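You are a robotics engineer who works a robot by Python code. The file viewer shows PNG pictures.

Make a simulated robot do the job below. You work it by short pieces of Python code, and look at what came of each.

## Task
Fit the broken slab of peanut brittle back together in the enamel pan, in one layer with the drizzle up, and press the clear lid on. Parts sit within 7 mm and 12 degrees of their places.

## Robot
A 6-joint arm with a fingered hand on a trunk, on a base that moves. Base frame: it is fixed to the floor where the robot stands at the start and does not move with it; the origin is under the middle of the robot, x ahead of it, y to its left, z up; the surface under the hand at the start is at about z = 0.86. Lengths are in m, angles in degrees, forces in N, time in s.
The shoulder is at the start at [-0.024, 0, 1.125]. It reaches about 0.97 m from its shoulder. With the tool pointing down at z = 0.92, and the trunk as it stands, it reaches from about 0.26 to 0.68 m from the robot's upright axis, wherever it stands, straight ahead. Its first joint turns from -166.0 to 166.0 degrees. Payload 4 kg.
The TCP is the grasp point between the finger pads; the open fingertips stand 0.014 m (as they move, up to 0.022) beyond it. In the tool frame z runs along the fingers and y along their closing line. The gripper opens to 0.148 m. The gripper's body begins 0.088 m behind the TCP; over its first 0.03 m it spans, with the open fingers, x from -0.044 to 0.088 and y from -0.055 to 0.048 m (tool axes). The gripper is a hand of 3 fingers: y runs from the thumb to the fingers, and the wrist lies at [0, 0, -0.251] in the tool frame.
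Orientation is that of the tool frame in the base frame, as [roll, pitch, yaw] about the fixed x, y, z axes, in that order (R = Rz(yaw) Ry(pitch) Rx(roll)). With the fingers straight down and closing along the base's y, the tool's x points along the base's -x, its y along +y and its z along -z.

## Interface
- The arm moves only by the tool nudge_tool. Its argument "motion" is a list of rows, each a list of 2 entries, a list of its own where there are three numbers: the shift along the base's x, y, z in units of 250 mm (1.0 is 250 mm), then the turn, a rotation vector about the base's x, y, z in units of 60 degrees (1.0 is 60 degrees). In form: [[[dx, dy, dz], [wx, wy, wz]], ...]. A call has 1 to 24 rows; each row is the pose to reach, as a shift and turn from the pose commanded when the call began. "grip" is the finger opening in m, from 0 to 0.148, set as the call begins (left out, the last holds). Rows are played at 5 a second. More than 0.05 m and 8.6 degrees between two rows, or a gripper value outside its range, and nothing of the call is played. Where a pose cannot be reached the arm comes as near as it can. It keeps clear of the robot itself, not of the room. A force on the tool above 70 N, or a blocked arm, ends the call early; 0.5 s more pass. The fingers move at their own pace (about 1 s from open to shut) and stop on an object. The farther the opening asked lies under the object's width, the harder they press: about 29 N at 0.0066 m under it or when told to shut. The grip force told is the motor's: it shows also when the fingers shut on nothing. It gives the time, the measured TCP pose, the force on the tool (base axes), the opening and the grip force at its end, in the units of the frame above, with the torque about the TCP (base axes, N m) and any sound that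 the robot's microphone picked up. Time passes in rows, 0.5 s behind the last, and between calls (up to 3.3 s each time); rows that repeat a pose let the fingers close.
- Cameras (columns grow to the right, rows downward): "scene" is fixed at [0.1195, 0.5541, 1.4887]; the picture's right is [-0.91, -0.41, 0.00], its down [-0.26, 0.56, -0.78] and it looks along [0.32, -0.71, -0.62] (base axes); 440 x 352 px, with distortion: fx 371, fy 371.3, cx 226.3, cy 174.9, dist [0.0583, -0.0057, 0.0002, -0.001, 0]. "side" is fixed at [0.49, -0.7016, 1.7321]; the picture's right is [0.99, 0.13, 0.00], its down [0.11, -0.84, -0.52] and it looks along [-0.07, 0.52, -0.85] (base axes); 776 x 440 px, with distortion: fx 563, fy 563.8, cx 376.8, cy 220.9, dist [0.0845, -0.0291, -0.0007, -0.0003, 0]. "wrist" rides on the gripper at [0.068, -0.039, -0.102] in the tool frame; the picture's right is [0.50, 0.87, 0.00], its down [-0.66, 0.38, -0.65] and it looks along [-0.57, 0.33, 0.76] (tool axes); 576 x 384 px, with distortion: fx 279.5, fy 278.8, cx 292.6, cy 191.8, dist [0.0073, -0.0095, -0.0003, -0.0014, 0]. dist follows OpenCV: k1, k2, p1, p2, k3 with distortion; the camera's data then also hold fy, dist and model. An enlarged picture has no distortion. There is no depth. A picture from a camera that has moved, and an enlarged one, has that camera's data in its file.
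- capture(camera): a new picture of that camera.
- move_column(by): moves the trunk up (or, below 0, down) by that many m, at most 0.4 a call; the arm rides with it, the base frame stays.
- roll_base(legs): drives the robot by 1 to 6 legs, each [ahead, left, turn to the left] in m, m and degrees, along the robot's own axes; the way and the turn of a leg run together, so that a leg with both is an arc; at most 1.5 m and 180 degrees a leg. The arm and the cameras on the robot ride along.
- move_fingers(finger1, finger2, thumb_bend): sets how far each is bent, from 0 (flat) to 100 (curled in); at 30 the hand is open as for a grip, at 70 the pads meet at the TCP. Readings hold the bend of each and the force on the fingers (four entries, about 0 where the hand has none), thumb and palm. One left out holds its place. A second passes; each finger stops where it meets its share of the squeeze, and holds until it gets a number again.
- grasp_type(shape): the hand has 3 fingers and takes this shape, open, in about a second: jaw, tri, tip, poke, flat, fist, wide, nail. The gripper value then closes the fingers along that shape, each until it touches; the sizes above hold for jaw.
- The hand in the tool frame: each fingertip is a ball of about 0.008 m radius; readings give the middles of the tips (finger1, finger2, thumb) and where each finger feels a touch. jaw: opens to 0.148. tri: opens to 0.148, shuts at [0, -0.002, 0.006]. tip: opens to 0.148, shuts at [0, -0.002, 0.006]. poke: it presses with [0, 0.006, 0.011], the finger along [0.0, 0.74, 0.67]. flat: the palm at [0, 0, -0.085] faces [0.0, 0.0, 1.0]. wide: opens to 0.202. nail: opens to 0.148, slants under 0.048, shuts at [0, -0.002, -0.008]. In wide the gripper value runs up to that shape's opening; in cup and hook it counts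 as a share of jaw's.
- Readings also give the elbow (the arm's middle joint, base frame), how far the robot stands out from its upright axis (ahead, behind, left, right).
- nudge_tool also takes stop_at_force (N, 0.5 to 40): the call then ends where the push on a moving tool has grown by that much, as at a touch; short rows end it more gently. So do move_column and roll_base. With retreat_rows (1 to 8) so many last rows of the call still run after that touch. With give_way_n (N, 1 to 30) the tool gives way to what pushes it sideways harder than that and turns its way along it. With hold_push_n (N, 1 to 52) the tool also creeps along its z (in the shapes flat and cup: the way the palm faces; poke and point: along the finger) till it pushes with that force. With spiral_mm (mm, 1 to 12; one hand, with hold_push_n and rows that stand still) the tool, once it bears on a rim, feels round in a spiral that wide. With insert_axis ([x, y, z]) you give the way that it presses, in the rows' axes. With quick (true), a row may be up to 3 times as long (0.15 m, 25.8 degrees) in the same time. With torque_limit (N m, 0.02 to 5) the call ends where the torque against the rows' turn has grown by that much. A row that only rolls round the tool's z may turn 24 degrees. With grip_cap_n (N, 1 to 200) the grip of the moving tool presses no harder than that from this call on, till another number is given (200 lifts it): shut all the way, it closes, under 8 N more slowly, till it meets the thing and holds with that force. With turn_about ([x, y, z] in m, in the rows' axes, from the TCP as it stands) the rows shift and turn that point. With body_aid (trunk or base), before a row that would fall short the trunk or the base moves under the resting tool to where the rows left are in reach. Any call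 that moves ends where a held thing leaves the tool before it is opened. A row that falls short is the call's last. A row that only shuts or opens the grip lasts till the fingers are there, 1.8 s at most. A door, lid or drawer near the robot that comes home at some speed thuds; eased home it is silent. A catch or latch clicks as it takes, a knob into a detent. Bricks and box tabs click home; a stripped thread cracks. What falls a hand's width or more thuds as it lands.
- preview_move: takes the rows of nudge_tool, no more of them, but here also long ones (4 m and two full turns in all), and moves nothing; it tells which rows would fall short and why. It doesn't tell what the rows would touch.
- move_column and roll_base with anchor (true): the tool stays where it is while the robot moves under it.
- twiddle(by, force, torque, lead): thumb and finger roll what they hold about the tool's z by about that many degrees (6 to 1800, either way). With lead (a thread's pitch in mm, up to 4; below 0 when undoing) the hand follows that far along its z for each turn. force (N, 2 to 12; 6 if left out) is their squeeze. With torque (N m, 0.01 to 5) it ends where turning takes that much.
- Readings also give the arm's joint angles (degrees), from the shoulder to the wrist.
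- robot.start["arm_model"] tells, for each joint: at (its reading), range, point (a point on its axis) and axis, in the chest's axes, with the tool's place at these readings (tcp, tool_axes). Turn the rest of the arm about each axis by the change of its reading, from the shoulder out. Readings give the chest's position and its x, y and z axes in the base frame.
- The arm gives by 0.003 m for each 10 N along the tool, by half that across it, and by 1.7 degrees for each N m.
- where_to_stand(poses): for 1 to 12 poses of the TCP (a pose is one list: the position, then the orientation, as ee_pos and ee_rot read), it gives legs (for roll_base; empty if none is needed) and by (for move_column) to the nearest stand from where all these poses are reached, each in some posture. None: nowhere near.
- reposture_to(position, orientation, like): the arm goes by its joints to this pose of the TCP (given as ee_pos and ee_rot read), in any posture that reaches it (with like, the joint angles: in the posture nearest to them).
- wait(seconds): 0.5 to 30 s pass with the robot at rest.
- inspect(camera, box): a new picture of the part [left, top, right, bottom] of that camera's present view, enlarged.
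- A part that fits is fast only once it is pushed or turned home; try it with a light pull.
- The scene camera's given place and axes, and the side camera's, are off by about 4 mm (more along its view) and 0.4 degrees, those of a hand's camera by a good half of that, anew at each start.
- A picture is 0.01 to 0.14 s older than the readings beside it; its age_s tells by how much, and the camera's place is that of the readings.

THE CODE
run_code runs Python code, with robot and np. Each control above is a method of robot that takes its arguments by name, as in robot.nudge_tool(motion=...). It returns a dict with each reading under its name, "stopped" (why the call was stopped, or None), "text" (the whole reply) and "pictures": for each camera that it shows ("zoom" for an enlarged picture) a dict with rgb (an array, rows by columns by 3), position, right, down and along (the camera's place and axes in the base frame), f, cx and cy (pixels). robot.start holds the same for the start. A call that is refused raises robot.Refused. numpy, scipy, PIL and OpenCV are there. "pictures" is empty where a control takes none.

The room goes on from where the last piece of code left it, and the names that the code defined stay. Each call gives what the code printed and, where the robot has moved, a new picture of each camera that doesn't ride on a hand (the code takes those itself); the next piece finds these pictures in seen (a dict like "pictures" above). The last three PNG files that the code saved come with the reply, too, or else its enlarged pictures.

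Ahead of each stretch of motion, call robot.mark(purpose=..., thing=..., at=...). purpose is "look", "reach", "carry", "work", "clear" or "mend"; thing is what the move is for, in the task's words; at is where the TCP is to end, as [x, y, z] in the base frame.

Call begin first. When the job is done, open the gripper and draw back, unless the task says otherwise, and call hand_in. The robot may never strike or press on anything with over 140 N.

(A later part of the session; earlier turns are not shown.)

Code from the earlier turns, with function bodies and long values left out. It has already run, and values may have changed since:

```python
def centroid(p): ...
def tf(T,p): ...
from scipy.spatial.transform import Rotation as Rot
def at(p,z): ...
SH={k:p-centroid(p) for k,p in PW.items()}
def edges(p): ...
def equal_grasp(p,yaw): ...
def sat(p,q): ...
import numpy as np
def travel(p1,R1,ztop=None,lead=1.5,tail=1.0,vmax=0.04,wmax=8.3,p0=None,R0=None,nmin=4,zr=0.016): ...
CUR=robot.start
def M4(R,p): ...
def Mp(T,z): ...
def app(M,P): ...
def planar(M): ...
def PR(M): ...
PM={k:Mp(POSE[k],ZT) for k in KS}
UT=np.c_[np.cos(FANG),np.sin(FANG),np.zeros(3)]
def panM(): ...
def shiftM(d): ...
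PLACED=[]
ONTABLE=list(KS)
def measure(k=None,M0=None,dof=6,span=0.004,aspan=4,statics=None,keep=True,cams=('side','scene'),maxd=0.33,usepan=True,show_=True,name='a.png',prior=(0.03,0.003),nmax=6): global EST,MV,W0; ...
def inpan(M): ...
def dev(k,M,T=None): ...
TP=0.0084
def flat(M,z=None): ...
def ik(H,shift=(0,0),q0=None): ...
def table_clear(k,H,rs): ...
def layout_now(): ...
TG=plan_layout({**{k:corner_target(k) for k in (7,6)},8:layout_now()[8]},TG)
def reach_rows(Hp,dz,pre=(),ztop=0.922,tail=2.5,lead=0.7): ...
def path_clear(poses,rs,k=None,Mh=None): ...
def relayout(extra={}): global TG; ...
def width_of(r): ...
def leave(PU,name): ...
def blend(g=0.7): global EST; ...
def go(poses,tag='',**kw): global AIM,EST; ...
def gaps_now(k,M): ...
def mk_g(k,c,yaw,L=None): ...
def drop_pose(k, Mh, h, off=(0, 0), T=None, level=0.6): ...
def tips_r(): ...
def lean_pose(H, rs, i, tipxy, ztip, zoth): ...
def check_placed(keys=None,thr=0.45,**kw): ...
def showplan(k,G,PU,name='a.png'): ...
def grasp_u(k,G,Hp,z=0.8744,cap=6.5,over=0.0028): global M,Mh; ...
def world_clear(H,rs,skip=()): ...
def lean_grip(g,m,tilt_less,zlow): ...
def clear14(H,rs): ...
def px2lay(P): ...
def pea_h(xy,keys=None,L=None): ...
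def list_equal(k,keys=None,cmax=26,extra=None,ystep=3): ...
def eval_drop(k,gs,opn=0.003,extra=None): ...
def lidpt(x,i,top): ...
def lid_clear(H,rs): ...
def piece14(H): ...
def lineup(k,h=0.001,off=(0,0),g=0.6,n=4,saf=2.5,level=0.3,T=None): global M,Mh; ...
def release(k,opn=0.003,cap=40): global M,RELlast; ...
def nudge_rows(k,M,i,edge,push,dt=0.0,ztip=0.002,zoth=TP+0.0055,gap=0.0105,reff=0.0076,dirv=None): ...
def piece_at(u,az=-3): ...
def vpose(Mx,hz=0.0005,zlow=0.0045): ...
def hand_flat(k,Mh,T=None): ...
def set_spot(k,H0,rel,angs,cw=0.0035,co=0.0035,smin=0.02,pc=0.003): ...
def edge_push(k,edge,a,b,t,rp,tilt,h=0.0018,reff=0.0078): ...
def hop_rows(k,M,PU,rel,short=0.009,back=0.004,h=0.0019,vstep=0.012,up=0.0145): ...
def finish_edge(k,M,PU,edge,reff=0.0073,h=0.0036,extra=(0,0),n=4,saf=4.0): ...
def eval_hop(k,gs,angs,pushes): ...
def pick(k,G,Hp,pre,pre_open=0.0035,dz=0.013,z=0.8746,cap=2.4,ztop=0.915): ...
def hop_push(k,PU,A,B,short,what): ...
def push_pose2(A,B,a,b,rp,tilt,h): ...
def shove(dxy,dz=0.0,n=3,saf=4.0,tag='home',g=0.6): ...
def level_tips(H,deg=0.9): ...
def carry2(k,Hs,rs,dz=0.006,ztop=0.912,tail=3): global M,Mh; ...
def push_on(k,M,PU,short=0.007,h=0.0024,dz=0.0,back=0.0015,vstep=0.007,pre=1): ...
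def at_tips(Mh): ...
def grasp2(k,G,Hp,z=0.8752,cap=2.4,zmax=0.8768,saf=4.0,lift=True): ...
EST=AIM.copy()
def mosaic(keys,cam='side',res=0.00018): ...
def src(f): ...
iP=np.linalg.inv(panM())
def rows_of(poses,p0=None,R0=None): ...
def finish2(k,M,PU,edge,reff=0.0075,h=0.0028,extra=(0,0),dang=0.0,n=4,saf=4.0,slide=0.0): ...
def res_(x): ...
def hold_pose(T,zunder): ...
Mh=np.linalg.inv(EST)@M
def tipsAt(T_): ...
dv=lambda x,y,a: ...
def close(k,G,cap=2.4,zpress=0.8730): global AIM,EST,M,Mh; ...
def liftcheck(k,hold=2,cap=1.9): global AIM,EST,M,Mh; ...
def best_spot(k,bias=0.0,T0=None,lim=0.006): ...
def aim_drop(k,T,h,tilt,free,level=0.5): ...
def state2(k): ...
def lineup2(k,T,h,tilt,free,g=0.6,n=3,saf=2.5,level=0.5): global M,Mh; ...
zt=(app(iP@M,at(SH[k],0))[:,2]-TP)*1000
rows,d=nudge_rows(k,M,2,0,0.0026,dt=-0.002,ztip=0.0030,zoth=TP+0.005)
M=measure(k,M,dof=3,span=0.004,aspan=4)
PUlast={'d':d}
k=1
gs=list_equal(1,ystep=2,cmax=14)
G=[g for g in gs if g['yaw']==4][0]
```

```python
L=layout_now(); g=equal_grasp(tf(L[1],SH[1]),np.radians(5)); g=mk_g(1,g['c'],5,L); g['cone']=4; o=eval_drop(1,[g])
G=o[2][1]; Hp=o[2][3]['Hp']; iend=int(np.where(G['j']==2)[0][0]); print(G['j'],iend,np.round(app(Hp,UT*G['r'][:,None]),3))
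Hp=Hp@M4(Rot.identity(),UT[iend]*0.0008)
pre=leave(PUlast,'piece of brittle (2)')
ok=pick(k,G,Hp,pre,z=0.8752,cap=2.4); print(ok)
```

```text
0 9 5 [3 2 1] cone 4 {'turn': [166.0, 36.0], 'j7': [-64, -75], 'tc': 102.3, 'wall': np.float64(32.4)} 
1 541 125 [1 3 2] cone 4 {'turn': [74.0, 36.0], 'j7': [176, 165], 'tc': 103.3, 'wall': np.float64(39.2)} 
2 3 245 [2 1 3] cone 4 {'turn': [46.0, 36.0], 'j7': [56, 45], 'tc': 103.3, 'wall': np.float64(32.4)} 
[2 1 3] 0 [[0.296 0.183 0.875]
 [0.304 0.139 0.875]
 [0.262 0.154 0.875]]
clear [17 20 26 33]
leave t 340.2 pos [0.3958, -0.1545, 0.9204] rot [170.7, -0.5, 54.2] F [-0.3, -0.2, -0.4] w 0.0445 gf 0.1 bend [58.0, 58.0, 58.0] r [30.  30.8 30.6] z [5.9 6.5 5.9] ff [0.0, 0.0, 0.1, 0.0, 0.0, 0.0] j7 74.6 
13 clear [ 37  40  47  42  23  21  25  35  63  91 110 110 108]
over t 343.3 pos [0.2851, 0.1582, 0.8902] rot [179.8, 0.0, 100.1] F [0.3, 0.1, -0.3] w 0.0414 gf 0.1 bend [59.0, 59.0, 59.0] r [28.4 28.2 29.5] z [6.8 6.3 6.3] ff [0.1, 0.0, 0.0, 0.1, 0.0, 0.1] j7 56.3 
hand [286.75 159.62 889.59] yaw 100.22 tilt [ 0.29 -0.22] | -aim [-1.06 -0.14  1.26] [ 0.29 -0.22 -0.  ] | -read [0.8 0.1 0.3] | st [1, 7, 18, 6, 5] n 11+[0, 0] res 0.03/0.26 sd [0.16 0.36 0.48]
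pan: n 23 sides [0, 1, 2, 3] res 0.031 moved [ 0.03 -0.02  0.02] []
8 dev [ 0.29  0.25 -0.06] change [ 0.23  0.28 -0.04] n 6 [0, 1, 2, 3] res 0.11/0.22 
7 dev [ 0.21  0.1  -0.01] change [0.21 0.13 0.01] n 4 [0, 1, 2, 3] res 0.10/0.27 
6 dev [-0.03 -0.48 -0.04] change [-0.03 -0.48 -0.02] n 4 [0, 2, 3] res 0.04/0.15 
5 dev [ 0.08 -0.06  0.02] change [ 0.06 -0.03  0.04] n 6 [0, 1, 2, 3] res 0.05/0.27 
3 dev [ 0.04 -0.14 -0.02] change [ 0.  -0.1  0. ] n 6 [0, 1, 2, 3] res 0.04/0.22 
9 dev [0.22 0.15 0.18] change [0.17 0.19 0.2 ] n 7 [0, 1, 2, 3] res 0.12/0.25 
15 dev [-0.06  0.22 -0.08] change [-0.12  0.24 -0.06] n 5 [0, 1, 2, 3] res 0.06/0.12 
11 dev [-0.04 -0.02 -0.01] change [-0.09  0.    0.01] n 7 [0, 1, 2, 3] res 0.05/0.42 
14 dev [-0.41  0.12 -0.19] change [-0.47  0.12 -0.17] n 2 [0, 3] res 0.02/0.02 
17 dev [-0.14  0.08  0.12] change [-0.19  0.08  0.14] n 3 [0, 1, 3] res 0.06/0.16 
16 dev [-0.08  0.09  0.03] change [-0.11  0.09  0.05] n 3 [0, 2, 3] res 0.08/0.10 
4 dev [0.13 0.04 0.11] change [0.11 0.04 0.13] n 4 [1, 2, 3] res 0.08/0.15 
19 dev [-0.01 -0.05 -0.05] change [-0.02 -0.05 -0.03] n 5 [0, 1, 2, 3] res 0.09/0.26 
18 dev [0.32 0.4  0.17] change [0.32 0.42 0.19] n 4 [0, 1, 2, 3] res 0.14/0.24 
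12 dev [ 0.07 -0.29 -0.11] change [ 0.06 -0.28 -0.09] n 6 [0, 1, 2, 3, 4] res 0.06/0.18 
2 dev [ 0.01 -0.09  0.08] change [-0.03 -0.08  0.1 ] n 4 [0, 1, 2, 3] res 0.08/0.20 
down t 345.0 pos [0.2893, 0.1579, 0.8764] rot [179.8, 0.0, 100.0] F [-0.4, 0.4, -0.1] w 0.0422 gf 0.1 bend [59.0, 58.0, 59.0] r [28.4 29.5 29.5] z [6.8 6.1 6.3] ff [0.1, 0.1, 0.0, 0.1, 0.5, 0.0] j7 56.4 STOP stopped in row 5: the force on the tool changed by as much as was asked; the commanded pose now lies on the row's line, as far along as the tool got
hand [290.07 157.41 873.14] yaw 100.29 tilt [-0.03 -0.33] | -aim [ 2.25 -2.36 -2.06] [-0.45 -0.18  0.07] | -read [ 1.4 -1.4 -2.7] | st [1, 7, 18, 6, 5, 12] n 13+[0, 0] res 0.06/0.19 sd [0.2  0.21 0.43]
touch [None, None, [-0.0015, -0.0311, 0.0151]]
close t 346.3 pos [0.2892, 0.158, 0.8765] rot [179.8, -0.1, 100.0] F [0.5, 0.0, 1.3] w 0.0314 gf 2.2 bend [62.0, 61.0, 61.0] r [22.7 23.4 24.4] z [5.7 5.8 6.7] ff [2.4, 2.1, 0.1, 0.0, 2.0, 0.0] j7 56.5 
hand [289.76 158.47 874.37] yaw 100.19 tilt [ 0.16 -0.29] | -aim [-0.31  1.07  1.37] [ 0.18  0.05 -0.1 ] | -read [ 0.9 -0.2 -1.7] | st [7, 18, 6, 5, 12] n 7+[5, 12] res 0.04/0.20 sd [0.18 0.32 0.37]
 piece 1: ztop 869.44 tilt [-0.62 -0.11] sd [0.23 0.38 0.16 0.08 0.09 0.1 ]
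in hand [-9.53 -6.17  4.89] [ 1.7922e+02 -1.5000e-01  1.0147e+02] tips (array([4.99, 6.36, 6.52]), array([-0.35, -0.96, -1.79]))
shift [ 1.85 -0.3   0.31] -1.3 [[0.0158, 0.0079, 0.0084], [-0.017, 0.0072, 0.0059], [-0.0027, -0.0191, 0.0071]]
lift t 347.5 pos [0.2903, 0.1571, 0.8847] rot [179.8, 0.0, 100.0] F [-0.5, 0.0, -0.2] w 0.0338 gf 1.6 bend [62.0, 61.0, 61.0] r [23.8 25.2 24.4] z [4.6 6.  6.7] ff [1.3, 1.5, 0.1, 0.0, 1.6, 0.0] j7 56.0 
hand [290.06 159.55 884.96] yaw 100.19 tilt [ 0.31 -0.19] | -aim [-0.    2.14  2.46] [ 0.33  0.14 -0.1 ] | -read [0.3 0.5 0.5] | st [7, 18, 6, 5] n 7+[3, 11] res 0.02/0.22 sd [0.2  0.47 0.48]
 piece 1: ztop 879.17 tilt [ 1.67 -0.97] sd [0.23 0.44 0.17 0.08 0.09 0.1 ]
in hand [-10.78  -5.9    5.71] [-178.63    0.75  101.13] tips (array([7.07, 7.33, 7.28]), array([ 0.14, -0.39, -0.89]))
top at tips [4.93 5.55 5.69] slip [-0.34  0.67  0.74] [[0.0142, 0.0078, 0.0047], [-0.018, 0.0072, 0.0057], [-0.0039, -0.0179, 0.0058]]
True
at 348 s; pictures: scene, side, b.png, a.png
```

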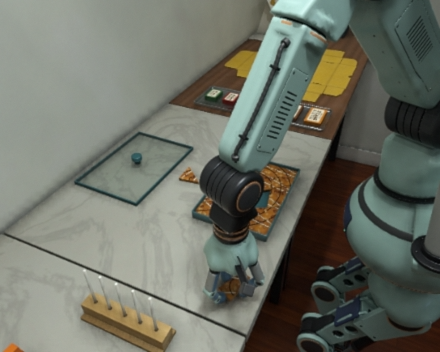

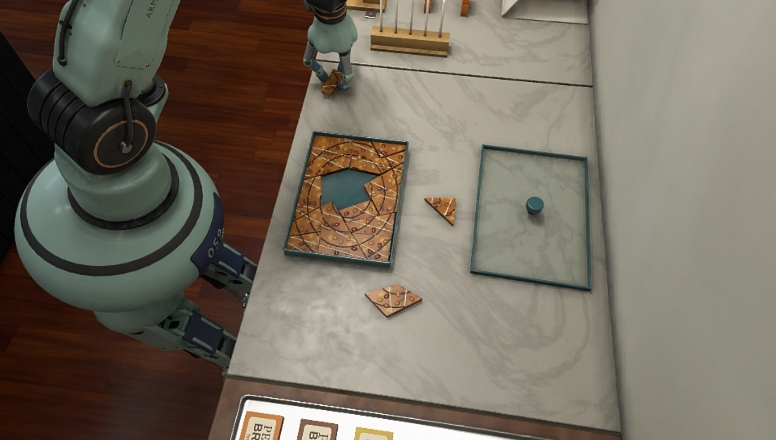

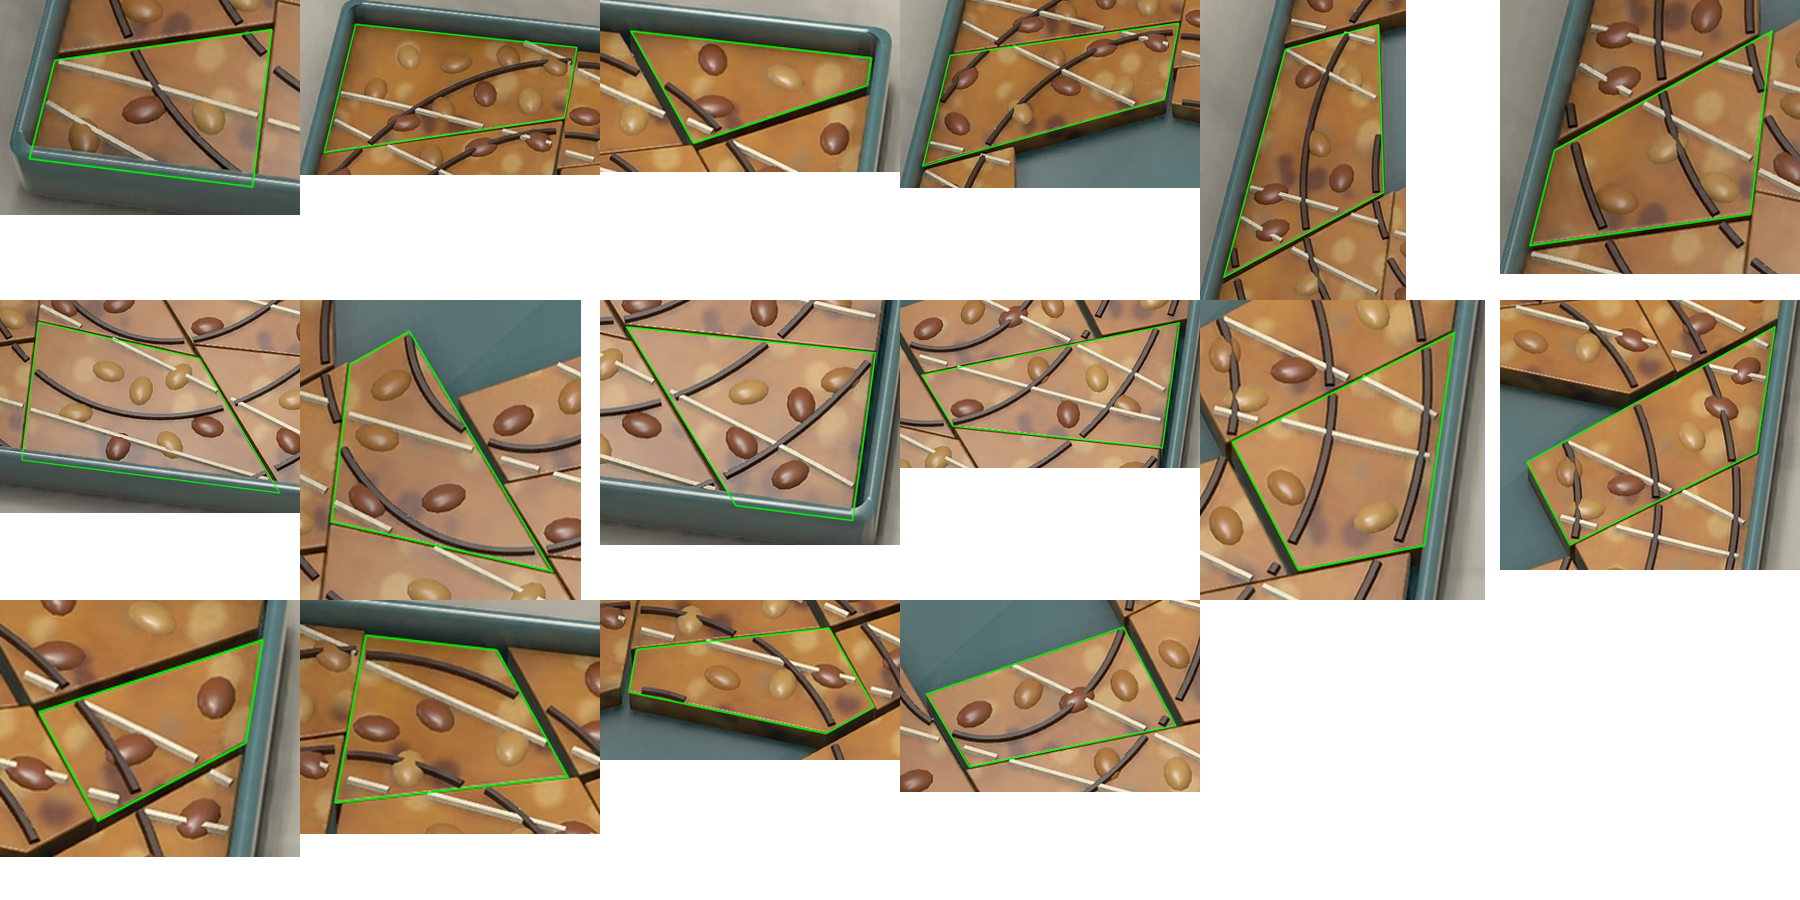

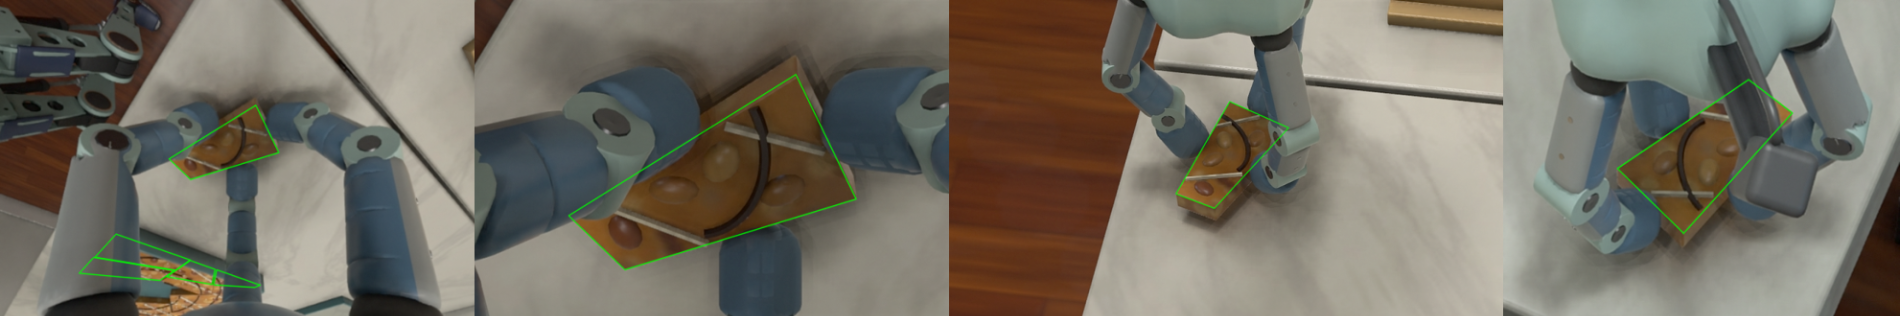

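```python
T1=best_spot(1,bias=0.2,lim=0.0012); Hs=drop_pose(k,Mh,0.003,T=T1); p1,R1=PR(Hs); p0,R0=PR(EST)
path=travel(p1+[0,0,0.003],R1,ztop=0.907,lead=1.0,tail=2.5,p0=p0,R0=R0,zr=0.011)
print(len(path)); tx=robot.preview_move(motion=rows_of(path,p0,R0))['text']; print(tx[:200])
if tx.startswith('every'):
    okc=carry2(k,Hs,tips_r(),dz=0.003,ztop=0.907,tail=2.5); print(okc)
    if okc: state2(k)
```

```text
spot [-0.11  0.78 -1.04] {11: np.float64(2.0), 16: np.float64(3.53), 4: np.float64(2.01), 2: np.float64(2.97)}
13
every row is in reach
fingertips at the last pose, as now bent (base frame): [[0.396, -0.114, 0.888], [0.38, -0.152, 0.888], [0.355, -0.117, 0.888]]
13 clear [104  95  67  31  10  10  10  24  51  45  44  39  36]
carry t 350.5 pos [0.3767, -0.1244, 0.8953] rot [-179.5, 0.7, 65.6] F [0.0, -0.9, -0.6] w 0.0333 gf 1.9 bend [62.0, 61.0, 61.0] r [23.4 25.3 24.4] z [5.7 5.1 6.7] ff [1.1, 1.7, 0.0, 0.0, 1.6, 0.0] j7 45.4 
hand [ 377.57 -122.91  895.  ] yaw 65.58 tilt [-0.42  0.9 ] | -aim [-1.13  1.93  2.08] [-0.01  0.06  0.08] | -read [ 0.4 -0.4  0.3] | st [2, 16, 4, 12, 11, 17] n 25+[4, 8] res 0.04/0.20 sd [0.07 0.09 0.09]
 piece 1: ztop 889.84 tilt [-1.5   0.88] sd [0.41 0.35 0.22 0.08 0.1  0.12]
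in hand [-10.61  -5.96   5.37] [179.14   0.66 101.34] tips (array([6.53, 7.29, 7.17]), array([ 0.04, -0.08, -1.  ]))
[ 1.9  -3.12 -0.04] ({11: np.float64(2.35), 16: np.float64(3.38), 4: np.float64(1.85)}, {})
True
dev [ 1.9  -3.12 -0.04] under [9.3 9.5 7.9 7.4] tips [7.6 8.1 8.3] gaps at underside {11: 2.23, 16: 3.51, 4: 1.99} at_tips [5.67 5.15 5.64] [[0.0142, 0.0075, 0.0067], [-0.0172, 0.0066, 0.0049], [-0.0032, -0.0178, 0.006]]
at 350 s; pictures: scene, side, a.png
```

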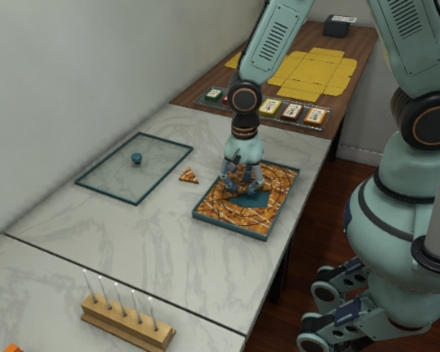

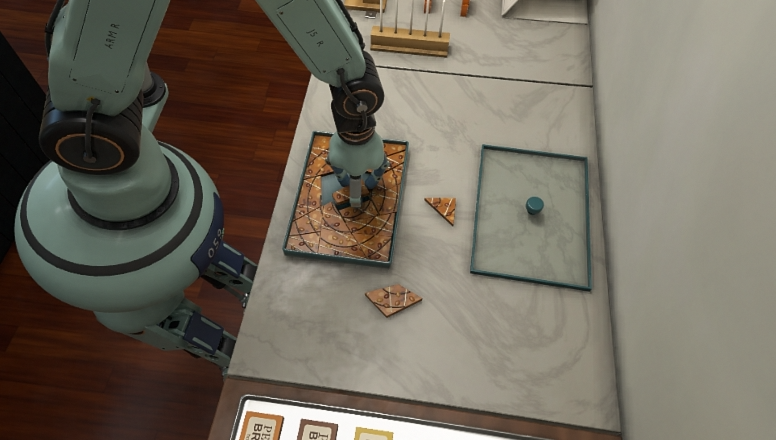

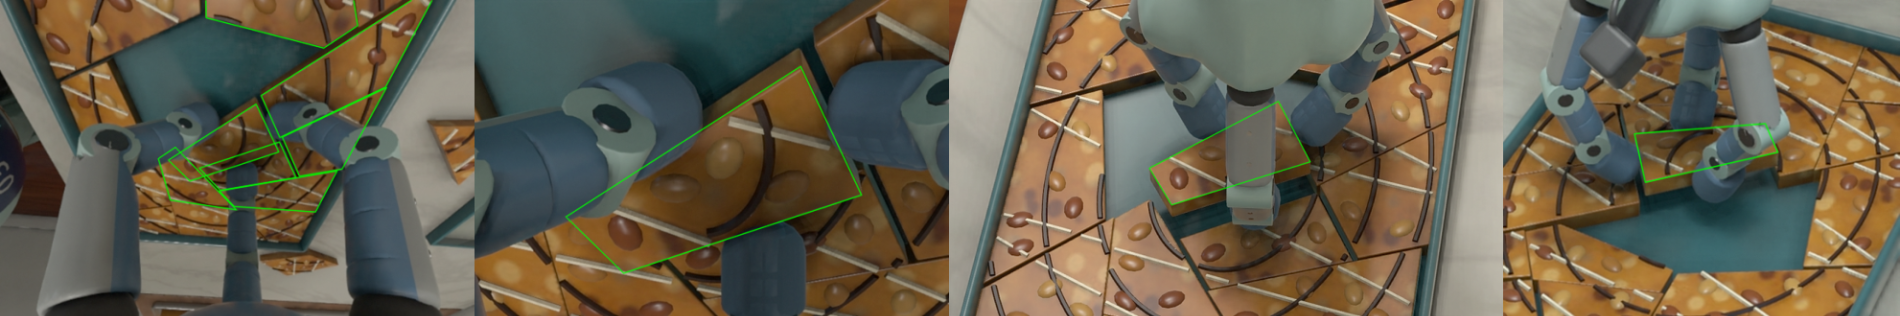

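```python
T1=best_spot(1,bias=0.1,lim=0.002)
lineup2(1,T1,0.0026,2.0,[2],n=4,level=0.0)
```

```text
spot [-0.11  1.2  -1.66] {11: np.float64(2.03), 16: np.float64(3.57), 4: np.float64(2.04), 2: np.float64(3.72)}
aim under [1.5 2.4 3.2 1.7]
line up t 351.5 pos [0.3763, -0.1268, 0.8916] rot [178.1, -0.2, 65.4] F [-0.2, -0.2, 0.4] w 0.0329 gf 1.9 bend [62.0, 61.0, 61.0] r [23.4 24.7 24.4] z [5.7 5.8 6.7] ff [0.8, 1.4, 0.0, 0.1, 1.4, 0.1] j7 49.7 
hand [ 377.38 -124.61  890.42] yaw 65.57 tilt [-0.66 -1.82] | -aim [-0.4  -0.47  1.25] [ 0.12  0.02 -0.03] | -read [ 0.6  0.3 -0.2] | st [2, 16, 4, 11, 12, 17] n 24+[5, 8] res 0.04/0.21 sd [0.07 0.09 0.09]
 piece 1: ztop 884.37 tilt [-0.04 -1.66] sd [0.37 0.31 0.21 0.08 0.09 0.11]
in hand [-10.81  -5.97   5.83] [-179.6    -0.5   101.77] tips (array([6.67, 6.24, 7.23]), array([-0.01,  0.24, -1.1 ]))
dev [ 1.88 -1.22 -0.49] under [2.  2.4 3.9 3.4] tips [3.9 3.8 2.6] gaps at underside {11: 1.45, 16: 4.19, 4: 2.44, 2: 3.34} at_tips [5.71 5.97 5.65] [[0.0145, 0.0086, 0.0063], [-0.0187, 0.0067, 0.0059], [-0.0032, -0.0179, 0.0058]]
at 352 s; pictures: scene, side, a.png
```

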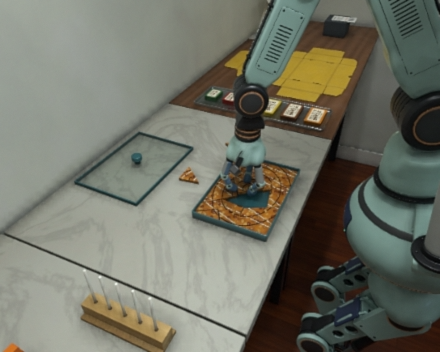

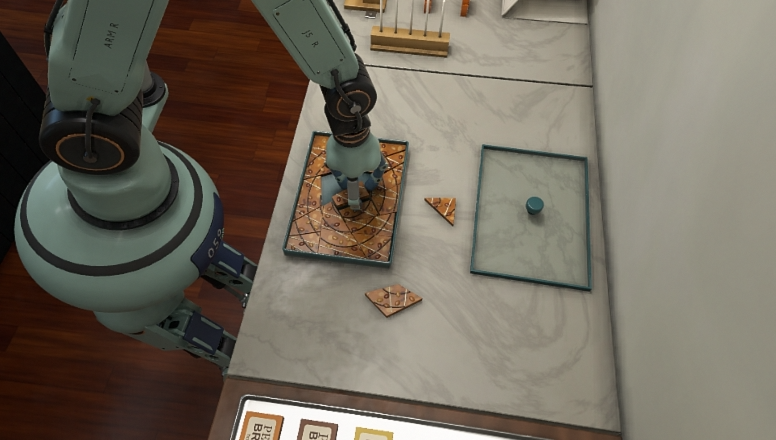

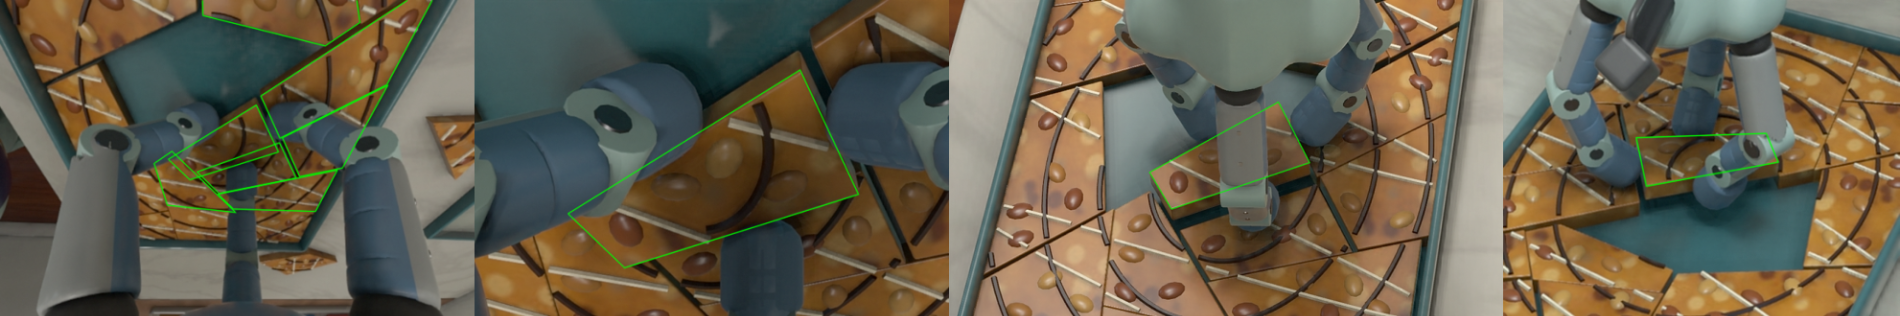

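```python
gmin=lineup2(1,T1,0.0022,1.5,[2],n=2,level=0.0,g=0.8)
if gmin>1.6:
    release(k,0.004); zt=(app(iP@M,at(SH[k],0))[:,2]-TP)*1000; print(np.round(zt,1))
```

```text
aim under [0.8 1.  2.2 1.8]
line up t 352.3 pos [0.3785, -0.1263, 0.8896] rot [178.0, -0.3, 65.9] F [-0.6, 0.1, -1.1] w 0.0325 gf 2.0 bend [62.0, 61.0, 61.0] r [23.4 24.7 24.4] z [5.7 5.8 6.7] ff [0.8, 1.3, 0.1, 0.1, 1.3, 0.0] j7 49.3 
hand [ 378.4  -124.15  888.87] yaw 66.06 tilt [-0.62 -1.82] | -aim [ 0.48 -0.04 -0.02] [-0.03 -0.44  0.03] | -read [ 0.2  0.9 -0.6] | st [2, 16, 4, 11, 12, 17] n 24+[5, 8] res 0.04/0.21 sd [0.07 0.09 0.09]
 piece 1: ztop 882.82 tilt [ 0.09 -1.62] sd [0.35 0.32 0.2  0.08 0.09 0.11]
in hand [-10.75  -5.99   5.82] [-179.55   -0.58  101.69] tips (array([6.64, 6.29, 7.19]), array([-0.04,  0.27, -1.14]))
dev [ 0.8  -1.67  0.09] under [0.4 0.8 2.3 1.9] tips [2.3 2.2 1.1] gaps at underside {11: 2.67, 16: 2.87, 4: 1.35, 2: 3.49} at_tips [5.69 5.98 5.62] [[0.0146, 0.0085, 0.0067], [-0.0174, 0.0075, 0.0058], [-0.0032, -0.0179, 0.0057]]
at 352 s; pictures: scene, side, a.png
```

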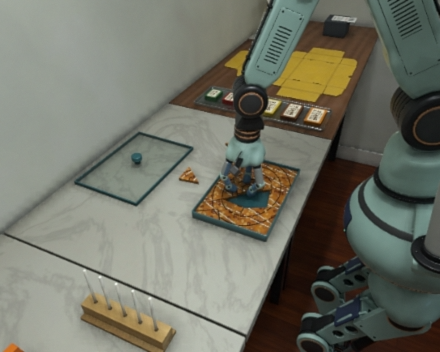

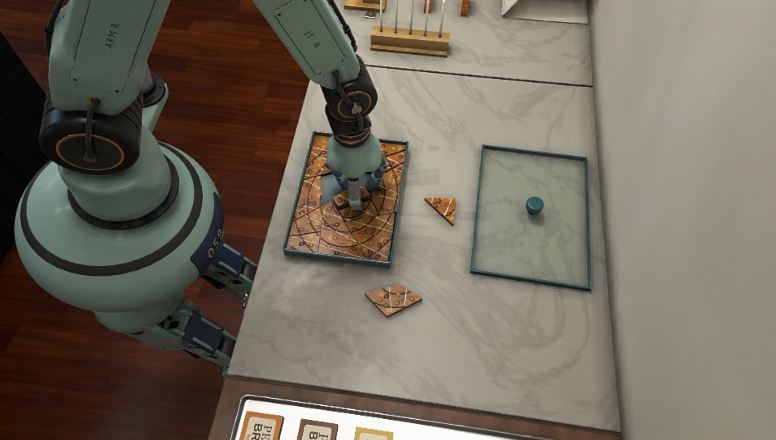

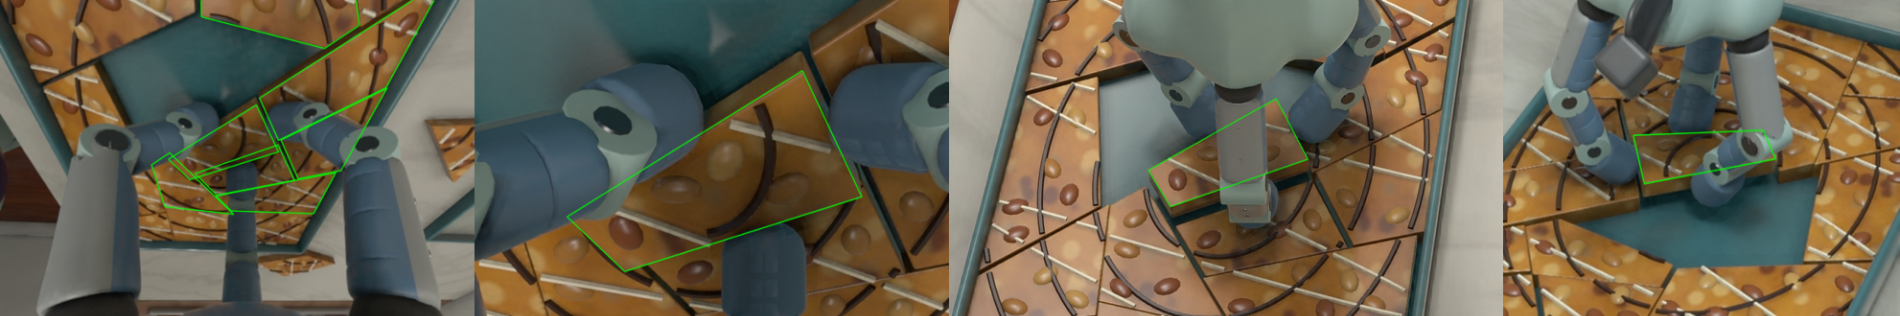

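```python
release(k,0.004); zt=(app(iP@M,at(SH[k],0))[:,2]-TP)*1000; print(np.round(zt,1))
if np.abs(zt).max()<1:
    M=flat(M); p=tf(inpan(M),SH[k]); e,n,Ln=edges(p); print('centroid t',round((centroid(p)-p[3])@e[3]*1000,1))
    g2=sat(p,tf(inpan(PM[2]),SH[2])); rows,d=nudge_rows(k,M,2,3,g2+0.0003,dt=0.0,ztip=0.0030,zoth=TP+0.005,dirv=(np.cos(np.radians(123)),np.sin(np.radians(123))))
    for p_,R in rows:
        q=ik(M4(R,p_)); print(np.round(p_,4),np.round(q[0] if isinstance(q,tuple) else q))
```

```text
release t 353.3 pos [0.3784, -0.1264, 0.8897] rot [178.0, -0.3, 65.9] F [0.8, -0.3, 0.0] w 0.039 gf 0.0 bend [59.0, 59.0, 60.0] r [26.8 28.8 27.9] z [5.7 6.6 5.6] ff [0.1, 0.0, 0.0, 0.0, 0.0, 0.0] j7 49.3 
hand [ 378.26 -124.15  889.02] yaw 66.05 tilt [-0.62 -1.87] | -aim [-0.15  0.    0.15] [-0.   -0.04 -0.01] | -read [ 0.   1.  -0.5] | st [2, 16, 4, 11, 12, 17] n 24+[5, 8] res 0.05/0.27 sd [0.06 0.08 0.09]
 piece 1: ztop 873.12 tilt [-0.36 -0.34] sd [0.32 0.25 0.16 0.07 0.08 0.1 ]
[ 0.52 -1.84  0.51] moved [-0.28 -0.17  0.42] ({11: np.float64(2.61), 16: np.float64(2.73), 4: np.float64(1.21), 2: np.float64(3.73)}, {}) None
[-0.   0.2  0.3  0. ]
centroid t 31.9
lean 12 at [ 3.4 -7.2] of 31 65 clear [[36.2, 3.1], [38.5, 3.7], [40.7, 3.7], [41.3, 3.7], [39.6, 3.7], [37.7, 3.7]]
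[ 0.3782 -0.1241  0.8908] [-17.  17. 134. -11.  20.  51.]
[ 0.3775 -0.1238  0.8899] [-19.  16. 137. -31.  15.  73.]
[ 0.3766 -0.1235  0.8887] [-22.  16. 140. -59.  14. 103.]
[ 0.3763 -0.1233  0.8883] [-23.  16. 141. -68.  14. 112.]
[ 0.3782 -0.1255  0.8883] [-22.  16. 141. -68.  14. 112.]
[ 0.3804 -0.1289  0.8883] [-22.  16. 141. -67.  14. 111.]
at 353 s; pictures: scene, side, a.png
```

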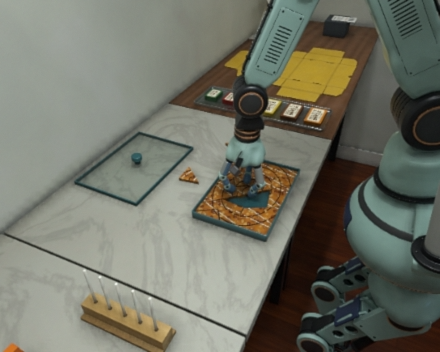

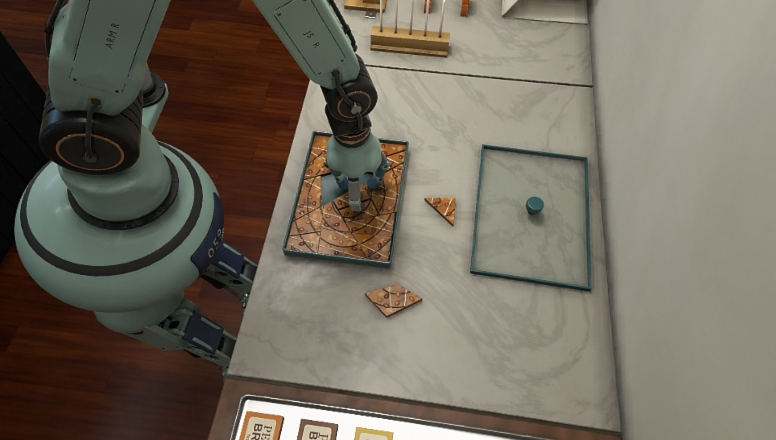

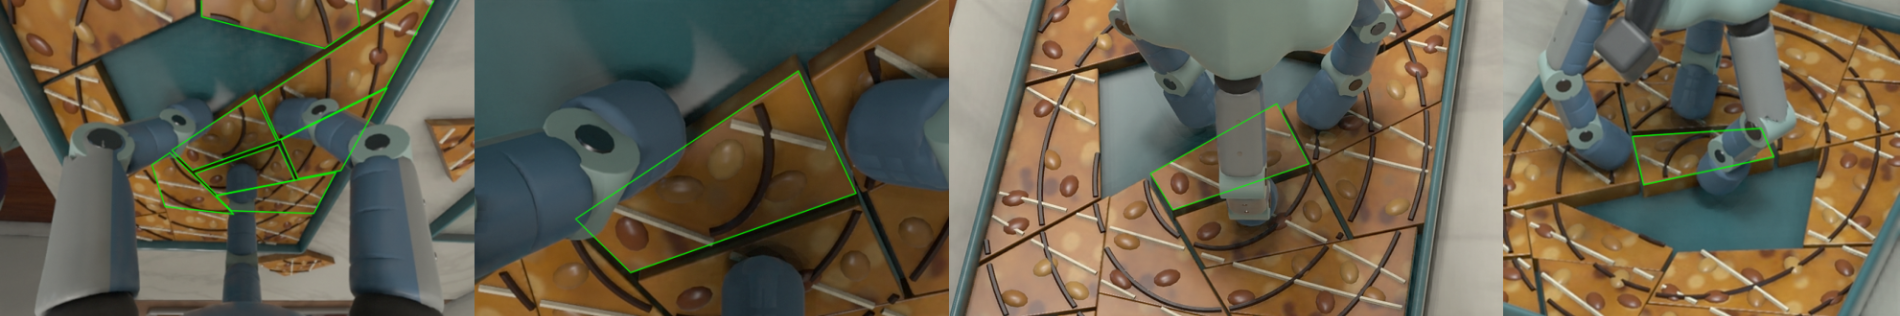

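```python
rows,d=nudge_rows(k,M,2,3,g2+0.0005,dt=0.0,ztip=0.0032,zoth=TP+0.005,dirv=(np.cos(np.radians(120)),np.sin(np.radians(120))))
robot.mark(purpose='work',thing='nudge piece of brittle (1) against its neighbours',at=[float(x) for x in rows[-1][0]])
blend(0.3); r=go(rows,'nudge',stop_at_force=3.5)
M=measure(k,shiftM(M,d*0.003) if False else panM()@Mp(TG[k],TP),dof=3,span=0.004,aspan=4); print(dev(k,M),gaps_now(k,M),CUR.get('touch'))
```

```text
lean 12 at [ 3.4 -7.2] of 31 65 clear [[36.2, 3.1], [38.5, 3.7], [40.7, 3.7], [41.2, 3.7], [39.5, 3.7], [37.6, 3.7]]
nudge t 354.9 pos [0.3796, -0.1312, 0.8892] rot [166.3, -0.4, 66.1] F [0.1, 0.6, 0.8] w 0.0392 gf 0.0 bend [59.0, 59.0, 60.0] r [26.8 28.8 27.9] z [5.7 6.6 5.6] ff [0.1, 0.0, 0.1, 0.0, 0.1, 0.0] j7 107.5 
hand [ 379.37 -129.36  888.57] yaw 66.27 tilt [ -5.21 -12.75] | -aim [-1.01 -0.16  0.18] [0.04 0.28 0.19] | -read [-0.1  0.5 -0.1] | st [2, 16, 4, 11, 17, 3] n 25+[4, 7] res 0.05/0.36 sd [0.09 0.09 0.07]
 piece 1: ztop 873.00 tilt [0. 0.] sd [0.19 0.07 0.08]
[-1.29  1.16  0.55] ({11: np.float64(2.27), 16: np.float64(2.75), 4: np.float64(1.26), 2: np.float64(0.2)}, {}) None
at 355 s; pictures: scene, side, a.png
```

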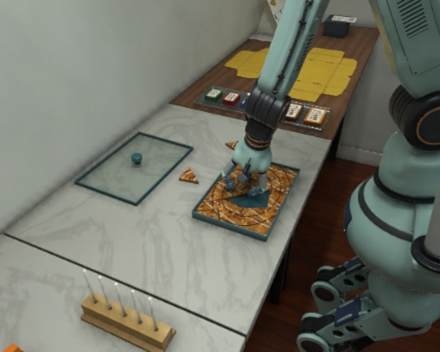

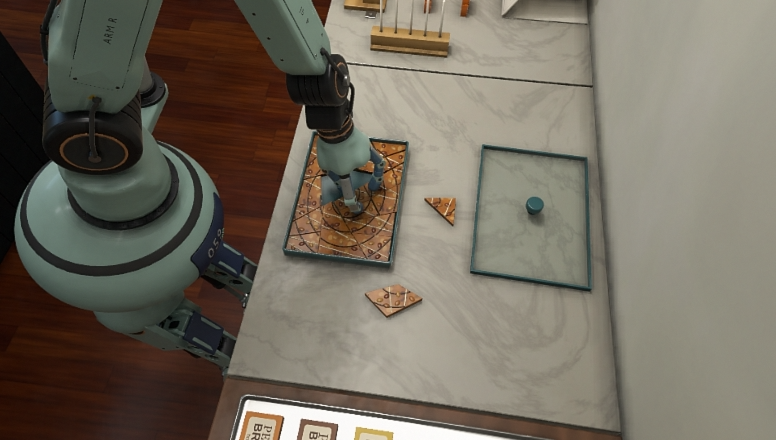

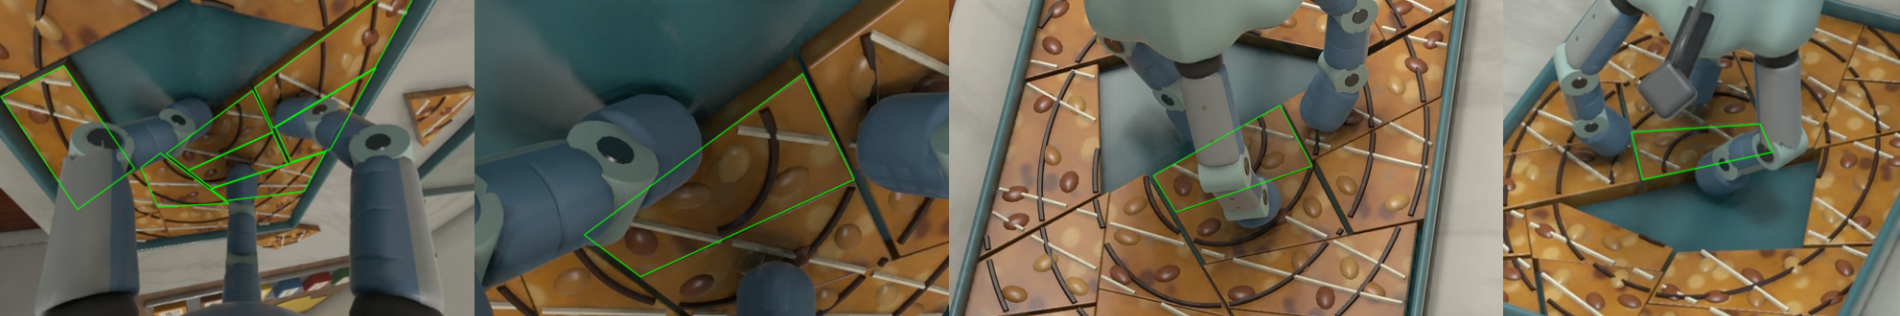

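```python
PM[k]=flat(M); PLACED.append(k); PUlast={'d':d}; RELlast=tips_r(); relayout()
k=13; gs=list_equal(13,ystep=2,cmax=16); print(np.round(tf(TG[13],SH[13])*1000,1),np.round(centroid(tf(TG[13],SH[13]))*1000,1)); best_spot(13); best_spot(13,lim=0.0015)
o=eval_drop(13,[g for g in gs if g['cone']<9])
```

```text
13 dev [-0.1 -1.4] -0.3 {3: 1.5, 5: 1.4, 9: 1.7, 10: 2.1, 11: 2.5, 12: 1.5}
10 dev [-1.1  0.1] 0.3 {1: 2.8, 4: 2.2, 12: 2.3, 13: 2.1}
yaw 12 r [38. 38. 38.] edges [0 2 1] inc [31. 41. 30.] marg [ 6. 19. 23.] cone 16 bary [0.33 0.32 0.35] peanut [0.  0.  1.4]
yaw 14 r [38. 38. 38.] edges [0 2 1] inc [29. 43. 28.] marg [ 6. 16. 21.] cone 16 bary [0.33 0.29 0.38] peanut [0.  0.  2.3]
yaw 62 r [34. 34. 34.] edges [0 3 2] inc [19. 25. 29.] marg [29. 22.  6.] cone 16 bary [0.41 0.24 0.36] peanut [2.9 2.  0.8]
yaw 64 r [34. 34. 34.] edges [0 3 2] inc [21. 23. 27.] marg [31. 23.  7.] cone 14 bary [0.39 0.25 0.35] peanut [2.4 1.  0.6]
yaw 66 r [34. 34. 34.] edges [0 3 2] inc [23. 21. 25.] marg [32. 25.  7.] cone 10 bary [0.38 0.27 0.35] peanut [1.6 0.4 0.4]
yaw 68 r [34. 34. 34.] edges [0 3 2] inc [25. 19. 23.] marg [34. 27.  8.] cone 8 bary [0.36 0.28 0.36] peanut [0.7 1.2 0.2]
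yaw 70 r [34. 34. 34.] edges [0 3 2] inc [27. 17. 21.] marg [32. 26.  8.] cone 6 bary [0.35 0.29 0.36] peanut [0.  1.8 0. ]
yaw 72 r [34. 34. 34.] edges [0 3 2] inc [29. 15. 19.] marg [31. 25.  9.] cone 4 bary [0.33 0.3  0.36] peanut [0.  2.1 0. ]
yaw 74 r [34. 34. 34.] edges [0 3 2] inc [31. 13. 17.] marg [29. 23.  9.] cone 8 bary [0.32 0.31 0.37] peanut [0.  2.3 0. ]
yaw 76 r [34. 34. 34.] edges [0 3 2] inc [33. 11. 15.] marg [27. 21. 10.] cone 10 bary [0.3  0.32 0.38] peanut [0.  2.2 0. ]
yaw 78 r [34. 34. 34.] edges [0 3 2] inc [35.  9. 13.] marg [26. 19. 10.] cone 12 bary [0.28 0.33 0.39] peanut [0.  1.9 0. ]
yaw 80 r [34. 34. 34.] edges [0 3 2] inc [37.  7. 11.] marg [24. 17. 11.] cone 16 bary [0.27 0.34 0.4 ] peanut [0.  1.4 0. ]
[[ 59.9 -37.6]
 [ 45.1  28.1]
 [ 10.   -3.3]
 [ 10.7 -62.4]] [ 32.4 -19.8]
spot [-0.   -0.01  0.1 ] {5: np.float64(1.55), 3: np.float64(1.49), 9: np.float64(1.66), 11: np.float64(2.41), 12: np.float64(1.54), 1: np.float64(4.88)}
spot [-0.   -0.01  0.1 ] {5: np.float64(1.55), 3: np.float64(1.49), 9: np.float64(1.66), 11: np.float64(2.41), 12: np.float64(1.54), 1: np.float64(4.88)}
0 219 68 [0 3 2] cone 8 {'turn': [66.0, 247.0], 'j7': [73, -128], 'tc': 8.2, 'wall': np.float64(15.0)} 
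1 12 188 [2 0 3] cone 8 {'turn': [54.0, 113.0], 'j7': [-47, 112], 'tc': 0.6, 'wall': np.float64(15.0)} 
2 31 308 [3 2 0] cone 8 {'turn': [174.0, 113.0], 'j7': [-167, -8], 'tc': 0.6, 'wall': np.float64(17.9)} 
3 219 70 [0 3 2] cone 6 {'turn': [64.0, 247.0], 'j7': [71, -130], 'tc': 8.1, 'wall': np.float64(15.6)} 
4 14 190 [2 0 3] cone 6 {'turn': [56.0, 113.0], 'j7': [-49, 110], 'tc': 0.3, 'wall': np.float64(15.6)} 
5 39 310 [3 2 0] cone 6 {'turn': [176.0, 113.0], 'j7': [-169, -10], 'tc': 0.3, 'wall': np.float64(18.3)} 
6 219 72 [0 3 2] cone 4 {'turn': [62.0, 247.0], 'j7': [69, -132], 'tc': 8.1, 'wall': np.float64(16.1)} 
7 15 192 [2 0 3] cone 4 {'turn': [58.0, 113.0], 'j7': [-51, 108], 'tc': 0.1, 'wall': np.float64(16.1)} 
8 547 312 [3 2 0] cone 4 {'turn': [178.0, 113.0], 'j7': [-171, -12], 'tc': 0.1, 'wall': np.float64(18.8)} 
9 219 74 [0 3 2] cone 8 {'turn': [60.0, 247.0], 'j7': [67, -134], 'tc': 8.2, 'wall': np.float64(16.6)} 
10 15 194 [2 0 3] cone 8 {'turn': [60.0, 113.0], 'j7': [-53, 106], 'tc': 0.0, 'wall': np.float64(16.6)} 
11 555 314 [3 2 0] cone 8 {'turn': [180.0, 113.0], 'j7': [-173, -14], 'tc': 0.0, 'wall': np.float64(19.2)}
at 355 s; pictures: none, as the robot has not moved
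```

```python
for i in (3,4,7):
    G=o[i][1]; Hp=o[i][3]['Hp']; print(i,G['j'],np.round(app(Hp,UT*G['r'][:,None])[:,:2],3).tolist(),[np.round(np.array(x)*1000,1) for x in world_clear(Hp,G['r']+0.0035,skip=(13,))])
print(ONTABLE, np.round(app(panM(),np.array([[-0.095,0.135,0],[0.095,0.135,0]])),3), np.round(tf(planar(PM[13]),SH[13]),3))
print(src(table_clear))
```

```text
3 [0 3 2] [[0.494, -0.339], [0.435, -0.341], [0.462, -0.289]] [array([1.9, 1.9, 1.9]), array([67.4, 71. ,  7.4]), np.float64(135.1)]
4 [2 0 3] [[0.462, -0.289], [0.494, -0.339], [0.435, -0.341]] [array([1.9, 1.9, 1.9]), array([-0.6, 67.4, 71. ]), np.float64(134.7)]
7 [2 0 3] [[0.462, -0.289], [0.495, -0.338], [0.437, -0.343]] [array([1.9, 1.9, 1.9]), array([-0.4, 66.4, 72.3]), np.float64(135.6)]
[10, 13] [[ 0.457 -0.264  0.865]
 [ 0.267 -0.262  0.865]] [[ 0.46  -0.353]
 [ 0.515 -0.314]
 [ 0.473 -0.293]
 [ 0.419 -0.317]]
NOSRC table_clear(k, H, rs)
at 355 s; pictures: none, as the robot has not moved
```

```python
G=o[7][1]; Hp=o[7][3]['Hp']@M4(Rot.identity(),-UT[0]*0.0009)
print([np.round(np.array(x)*1000,1) for x in world_clear(Hp,G['r']+0.003,skip=(13,))])
pre=leave(PUlast,'piece of brittle (1)')
print('clear',path_clear(pre,RELlast)); go(pre,'leave')
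r1=G['r']+0.003; poses=reach_rows(Hp,0.013,(),ztop=0.915,lead=0.3,tail=2.5); pc=path_clear(poses,r1); print(len(poses),pc)
assert pc.min()>2
robot.mark(purpose='reach',thing='piece of brittle (13)',at=[float(x) for x in Hp[:3,3]])
go(poses,'over',grip=width_of(r1[0]),grip_cap_n=40)
measure(); check_placed(name='b.png',thr=0.6)
```

```text
[array([1.9, 1.9, 1.9]), array([ 0.5, 67.1, 72.9]), np.float64(136.5)]
clear [39 42 47 53]
leave t 356.2 pos [0.3762, -0.1266, 0.9227] rot [170.1, -0.5, 66.1] F [0.9, -0.2, 0.1] w 0.0392 gf 0.0 bend [59.0, 59.0, 60.0] r [26.8 28.8 27.9] z [5.7 6.6 5.6] ff [0.0, 0.1, 0.0, 0.1, 0.1, 0.0] j7 71.4 
12 [49 44 38 32 27 22 24 24 25 25 13  9]
over t 358.8 pos [0.4656, -0.3271, 0.8883] rot [179.9, 0.0, 124.3] F [0.1, -1.1, -0.7] w 0.0563 gf 0.0 bend [54.0, 54.0, 55.0] r [36.9 36.1 36.4] z [6.2 6.3 6.4] ff [0.0, 0.1, 0.1, 0.0, 0.0, 0.0] j7 -51.3 
hand [ 466.49 -326.2   887.81] yaw 124.29 tilt [0.09 0.07] | -aim [ 1.95 -2.03 -0.51] [ 0.09  0.07 -0.28] | -read [ 1.4 -0.6 -0.2] | st [13] n 6+[0, 0] res 0.02/0.11 sd [0.13 0.08 0.2 ]
pan: n 26 sides [0, 1, 2, 3] res 0.036 moved [-0.08 -0.01  0.01] []
8 dev [ 0.19  0.28 -0.02] change [ 0.26  0.3  -0.01] n 6 [0, 1, 2, 3] res 0.08/0.21 
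7 dev [ 0.24  0.15 -0.3 ] change [ 0.34  0.17 -0.29] n 2 [2, 3] res 0.00/0.01 
6 dev [-0.12 -0.04  0.27] change [-0.02 -0.04  0.28] n 3 [0, 2, 3] res 0.08/0.15 
5 dev [-0.16  0.12 -0.18] change [-0.07  0.14 -0.17] n 5 [0, 1, 2, 3] res 0.08/0.21 
3 dev [-0.06 -0.16 -0.04] change [ 0.02 -0.14 -0.03] n 6 [0, 1, 2, 3] res 0.04/0.20 
9 dev [0.13 0.17 0.17] change [0.2  0.19 0.18] n 7 [0, 1, 2, 3] res 0.13/0.26 
15 dev [-0.16  0.42 -0.19] change [-0.09  0.43 -0.18] n 6 [0, 1, 2, 3] res 0.09/0.34 
11 dev [-0.03  0.11 -0.24] change [ 0.04  0.12 -0.23] n 9 [0, 1, 2, 3] res 0.14/0.41 
14 dev [-0.38  0.38 -0.41] change [-0.31  0.38 -0.4 ] n 4 [0, 1, 2, 3] res 0.05/0.27 
17 dev [-0.21  0.25  0.04] change [-0.14  0.25  0.05] n 6 [0, 1, 2, 3] res 0.03/0.25 
16 dev [-0.15  0.41 -0.13] change [-0.07  0.41 -0.12] n 4 [0, 1, 2, 3] res 0.11/0.20 
4 dev [-0.19  0.14 -0.03] change [-0.1   0.14 -0.02] n 4 [0, 1, 2, 3] res 0.07/0.19 
19 dev [-0.15  0.14  0.17] change [-0.06  0.14  0.18] n 4 [0, 1, 2, 3] res 0.03/0.08 
18 dev [-0.1   0.03  0.1 ] change [-0.01  0.04  0.11] n 2 [1, 2] res 0.07/0.10 
12 dev [-0.11  0.27 -0.26] change [-0.02  0.27 -0.25] n 4 [0, 1, 3, 4] res 0.05/0.14 
2 dev [-0.17  0.32  0.17] change [-0.09  0.33  0.18] n 6 [0, 1, 2, 3] res 0.07/0.36 
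1 dev [-0.05  0.15 -0.04] change [ 0.03  0.16 -0.03] n 8 [0, 1, 2, 3] res 0.11/0.28
at 359 s; pictures: scene, side, a.png, b.png
```

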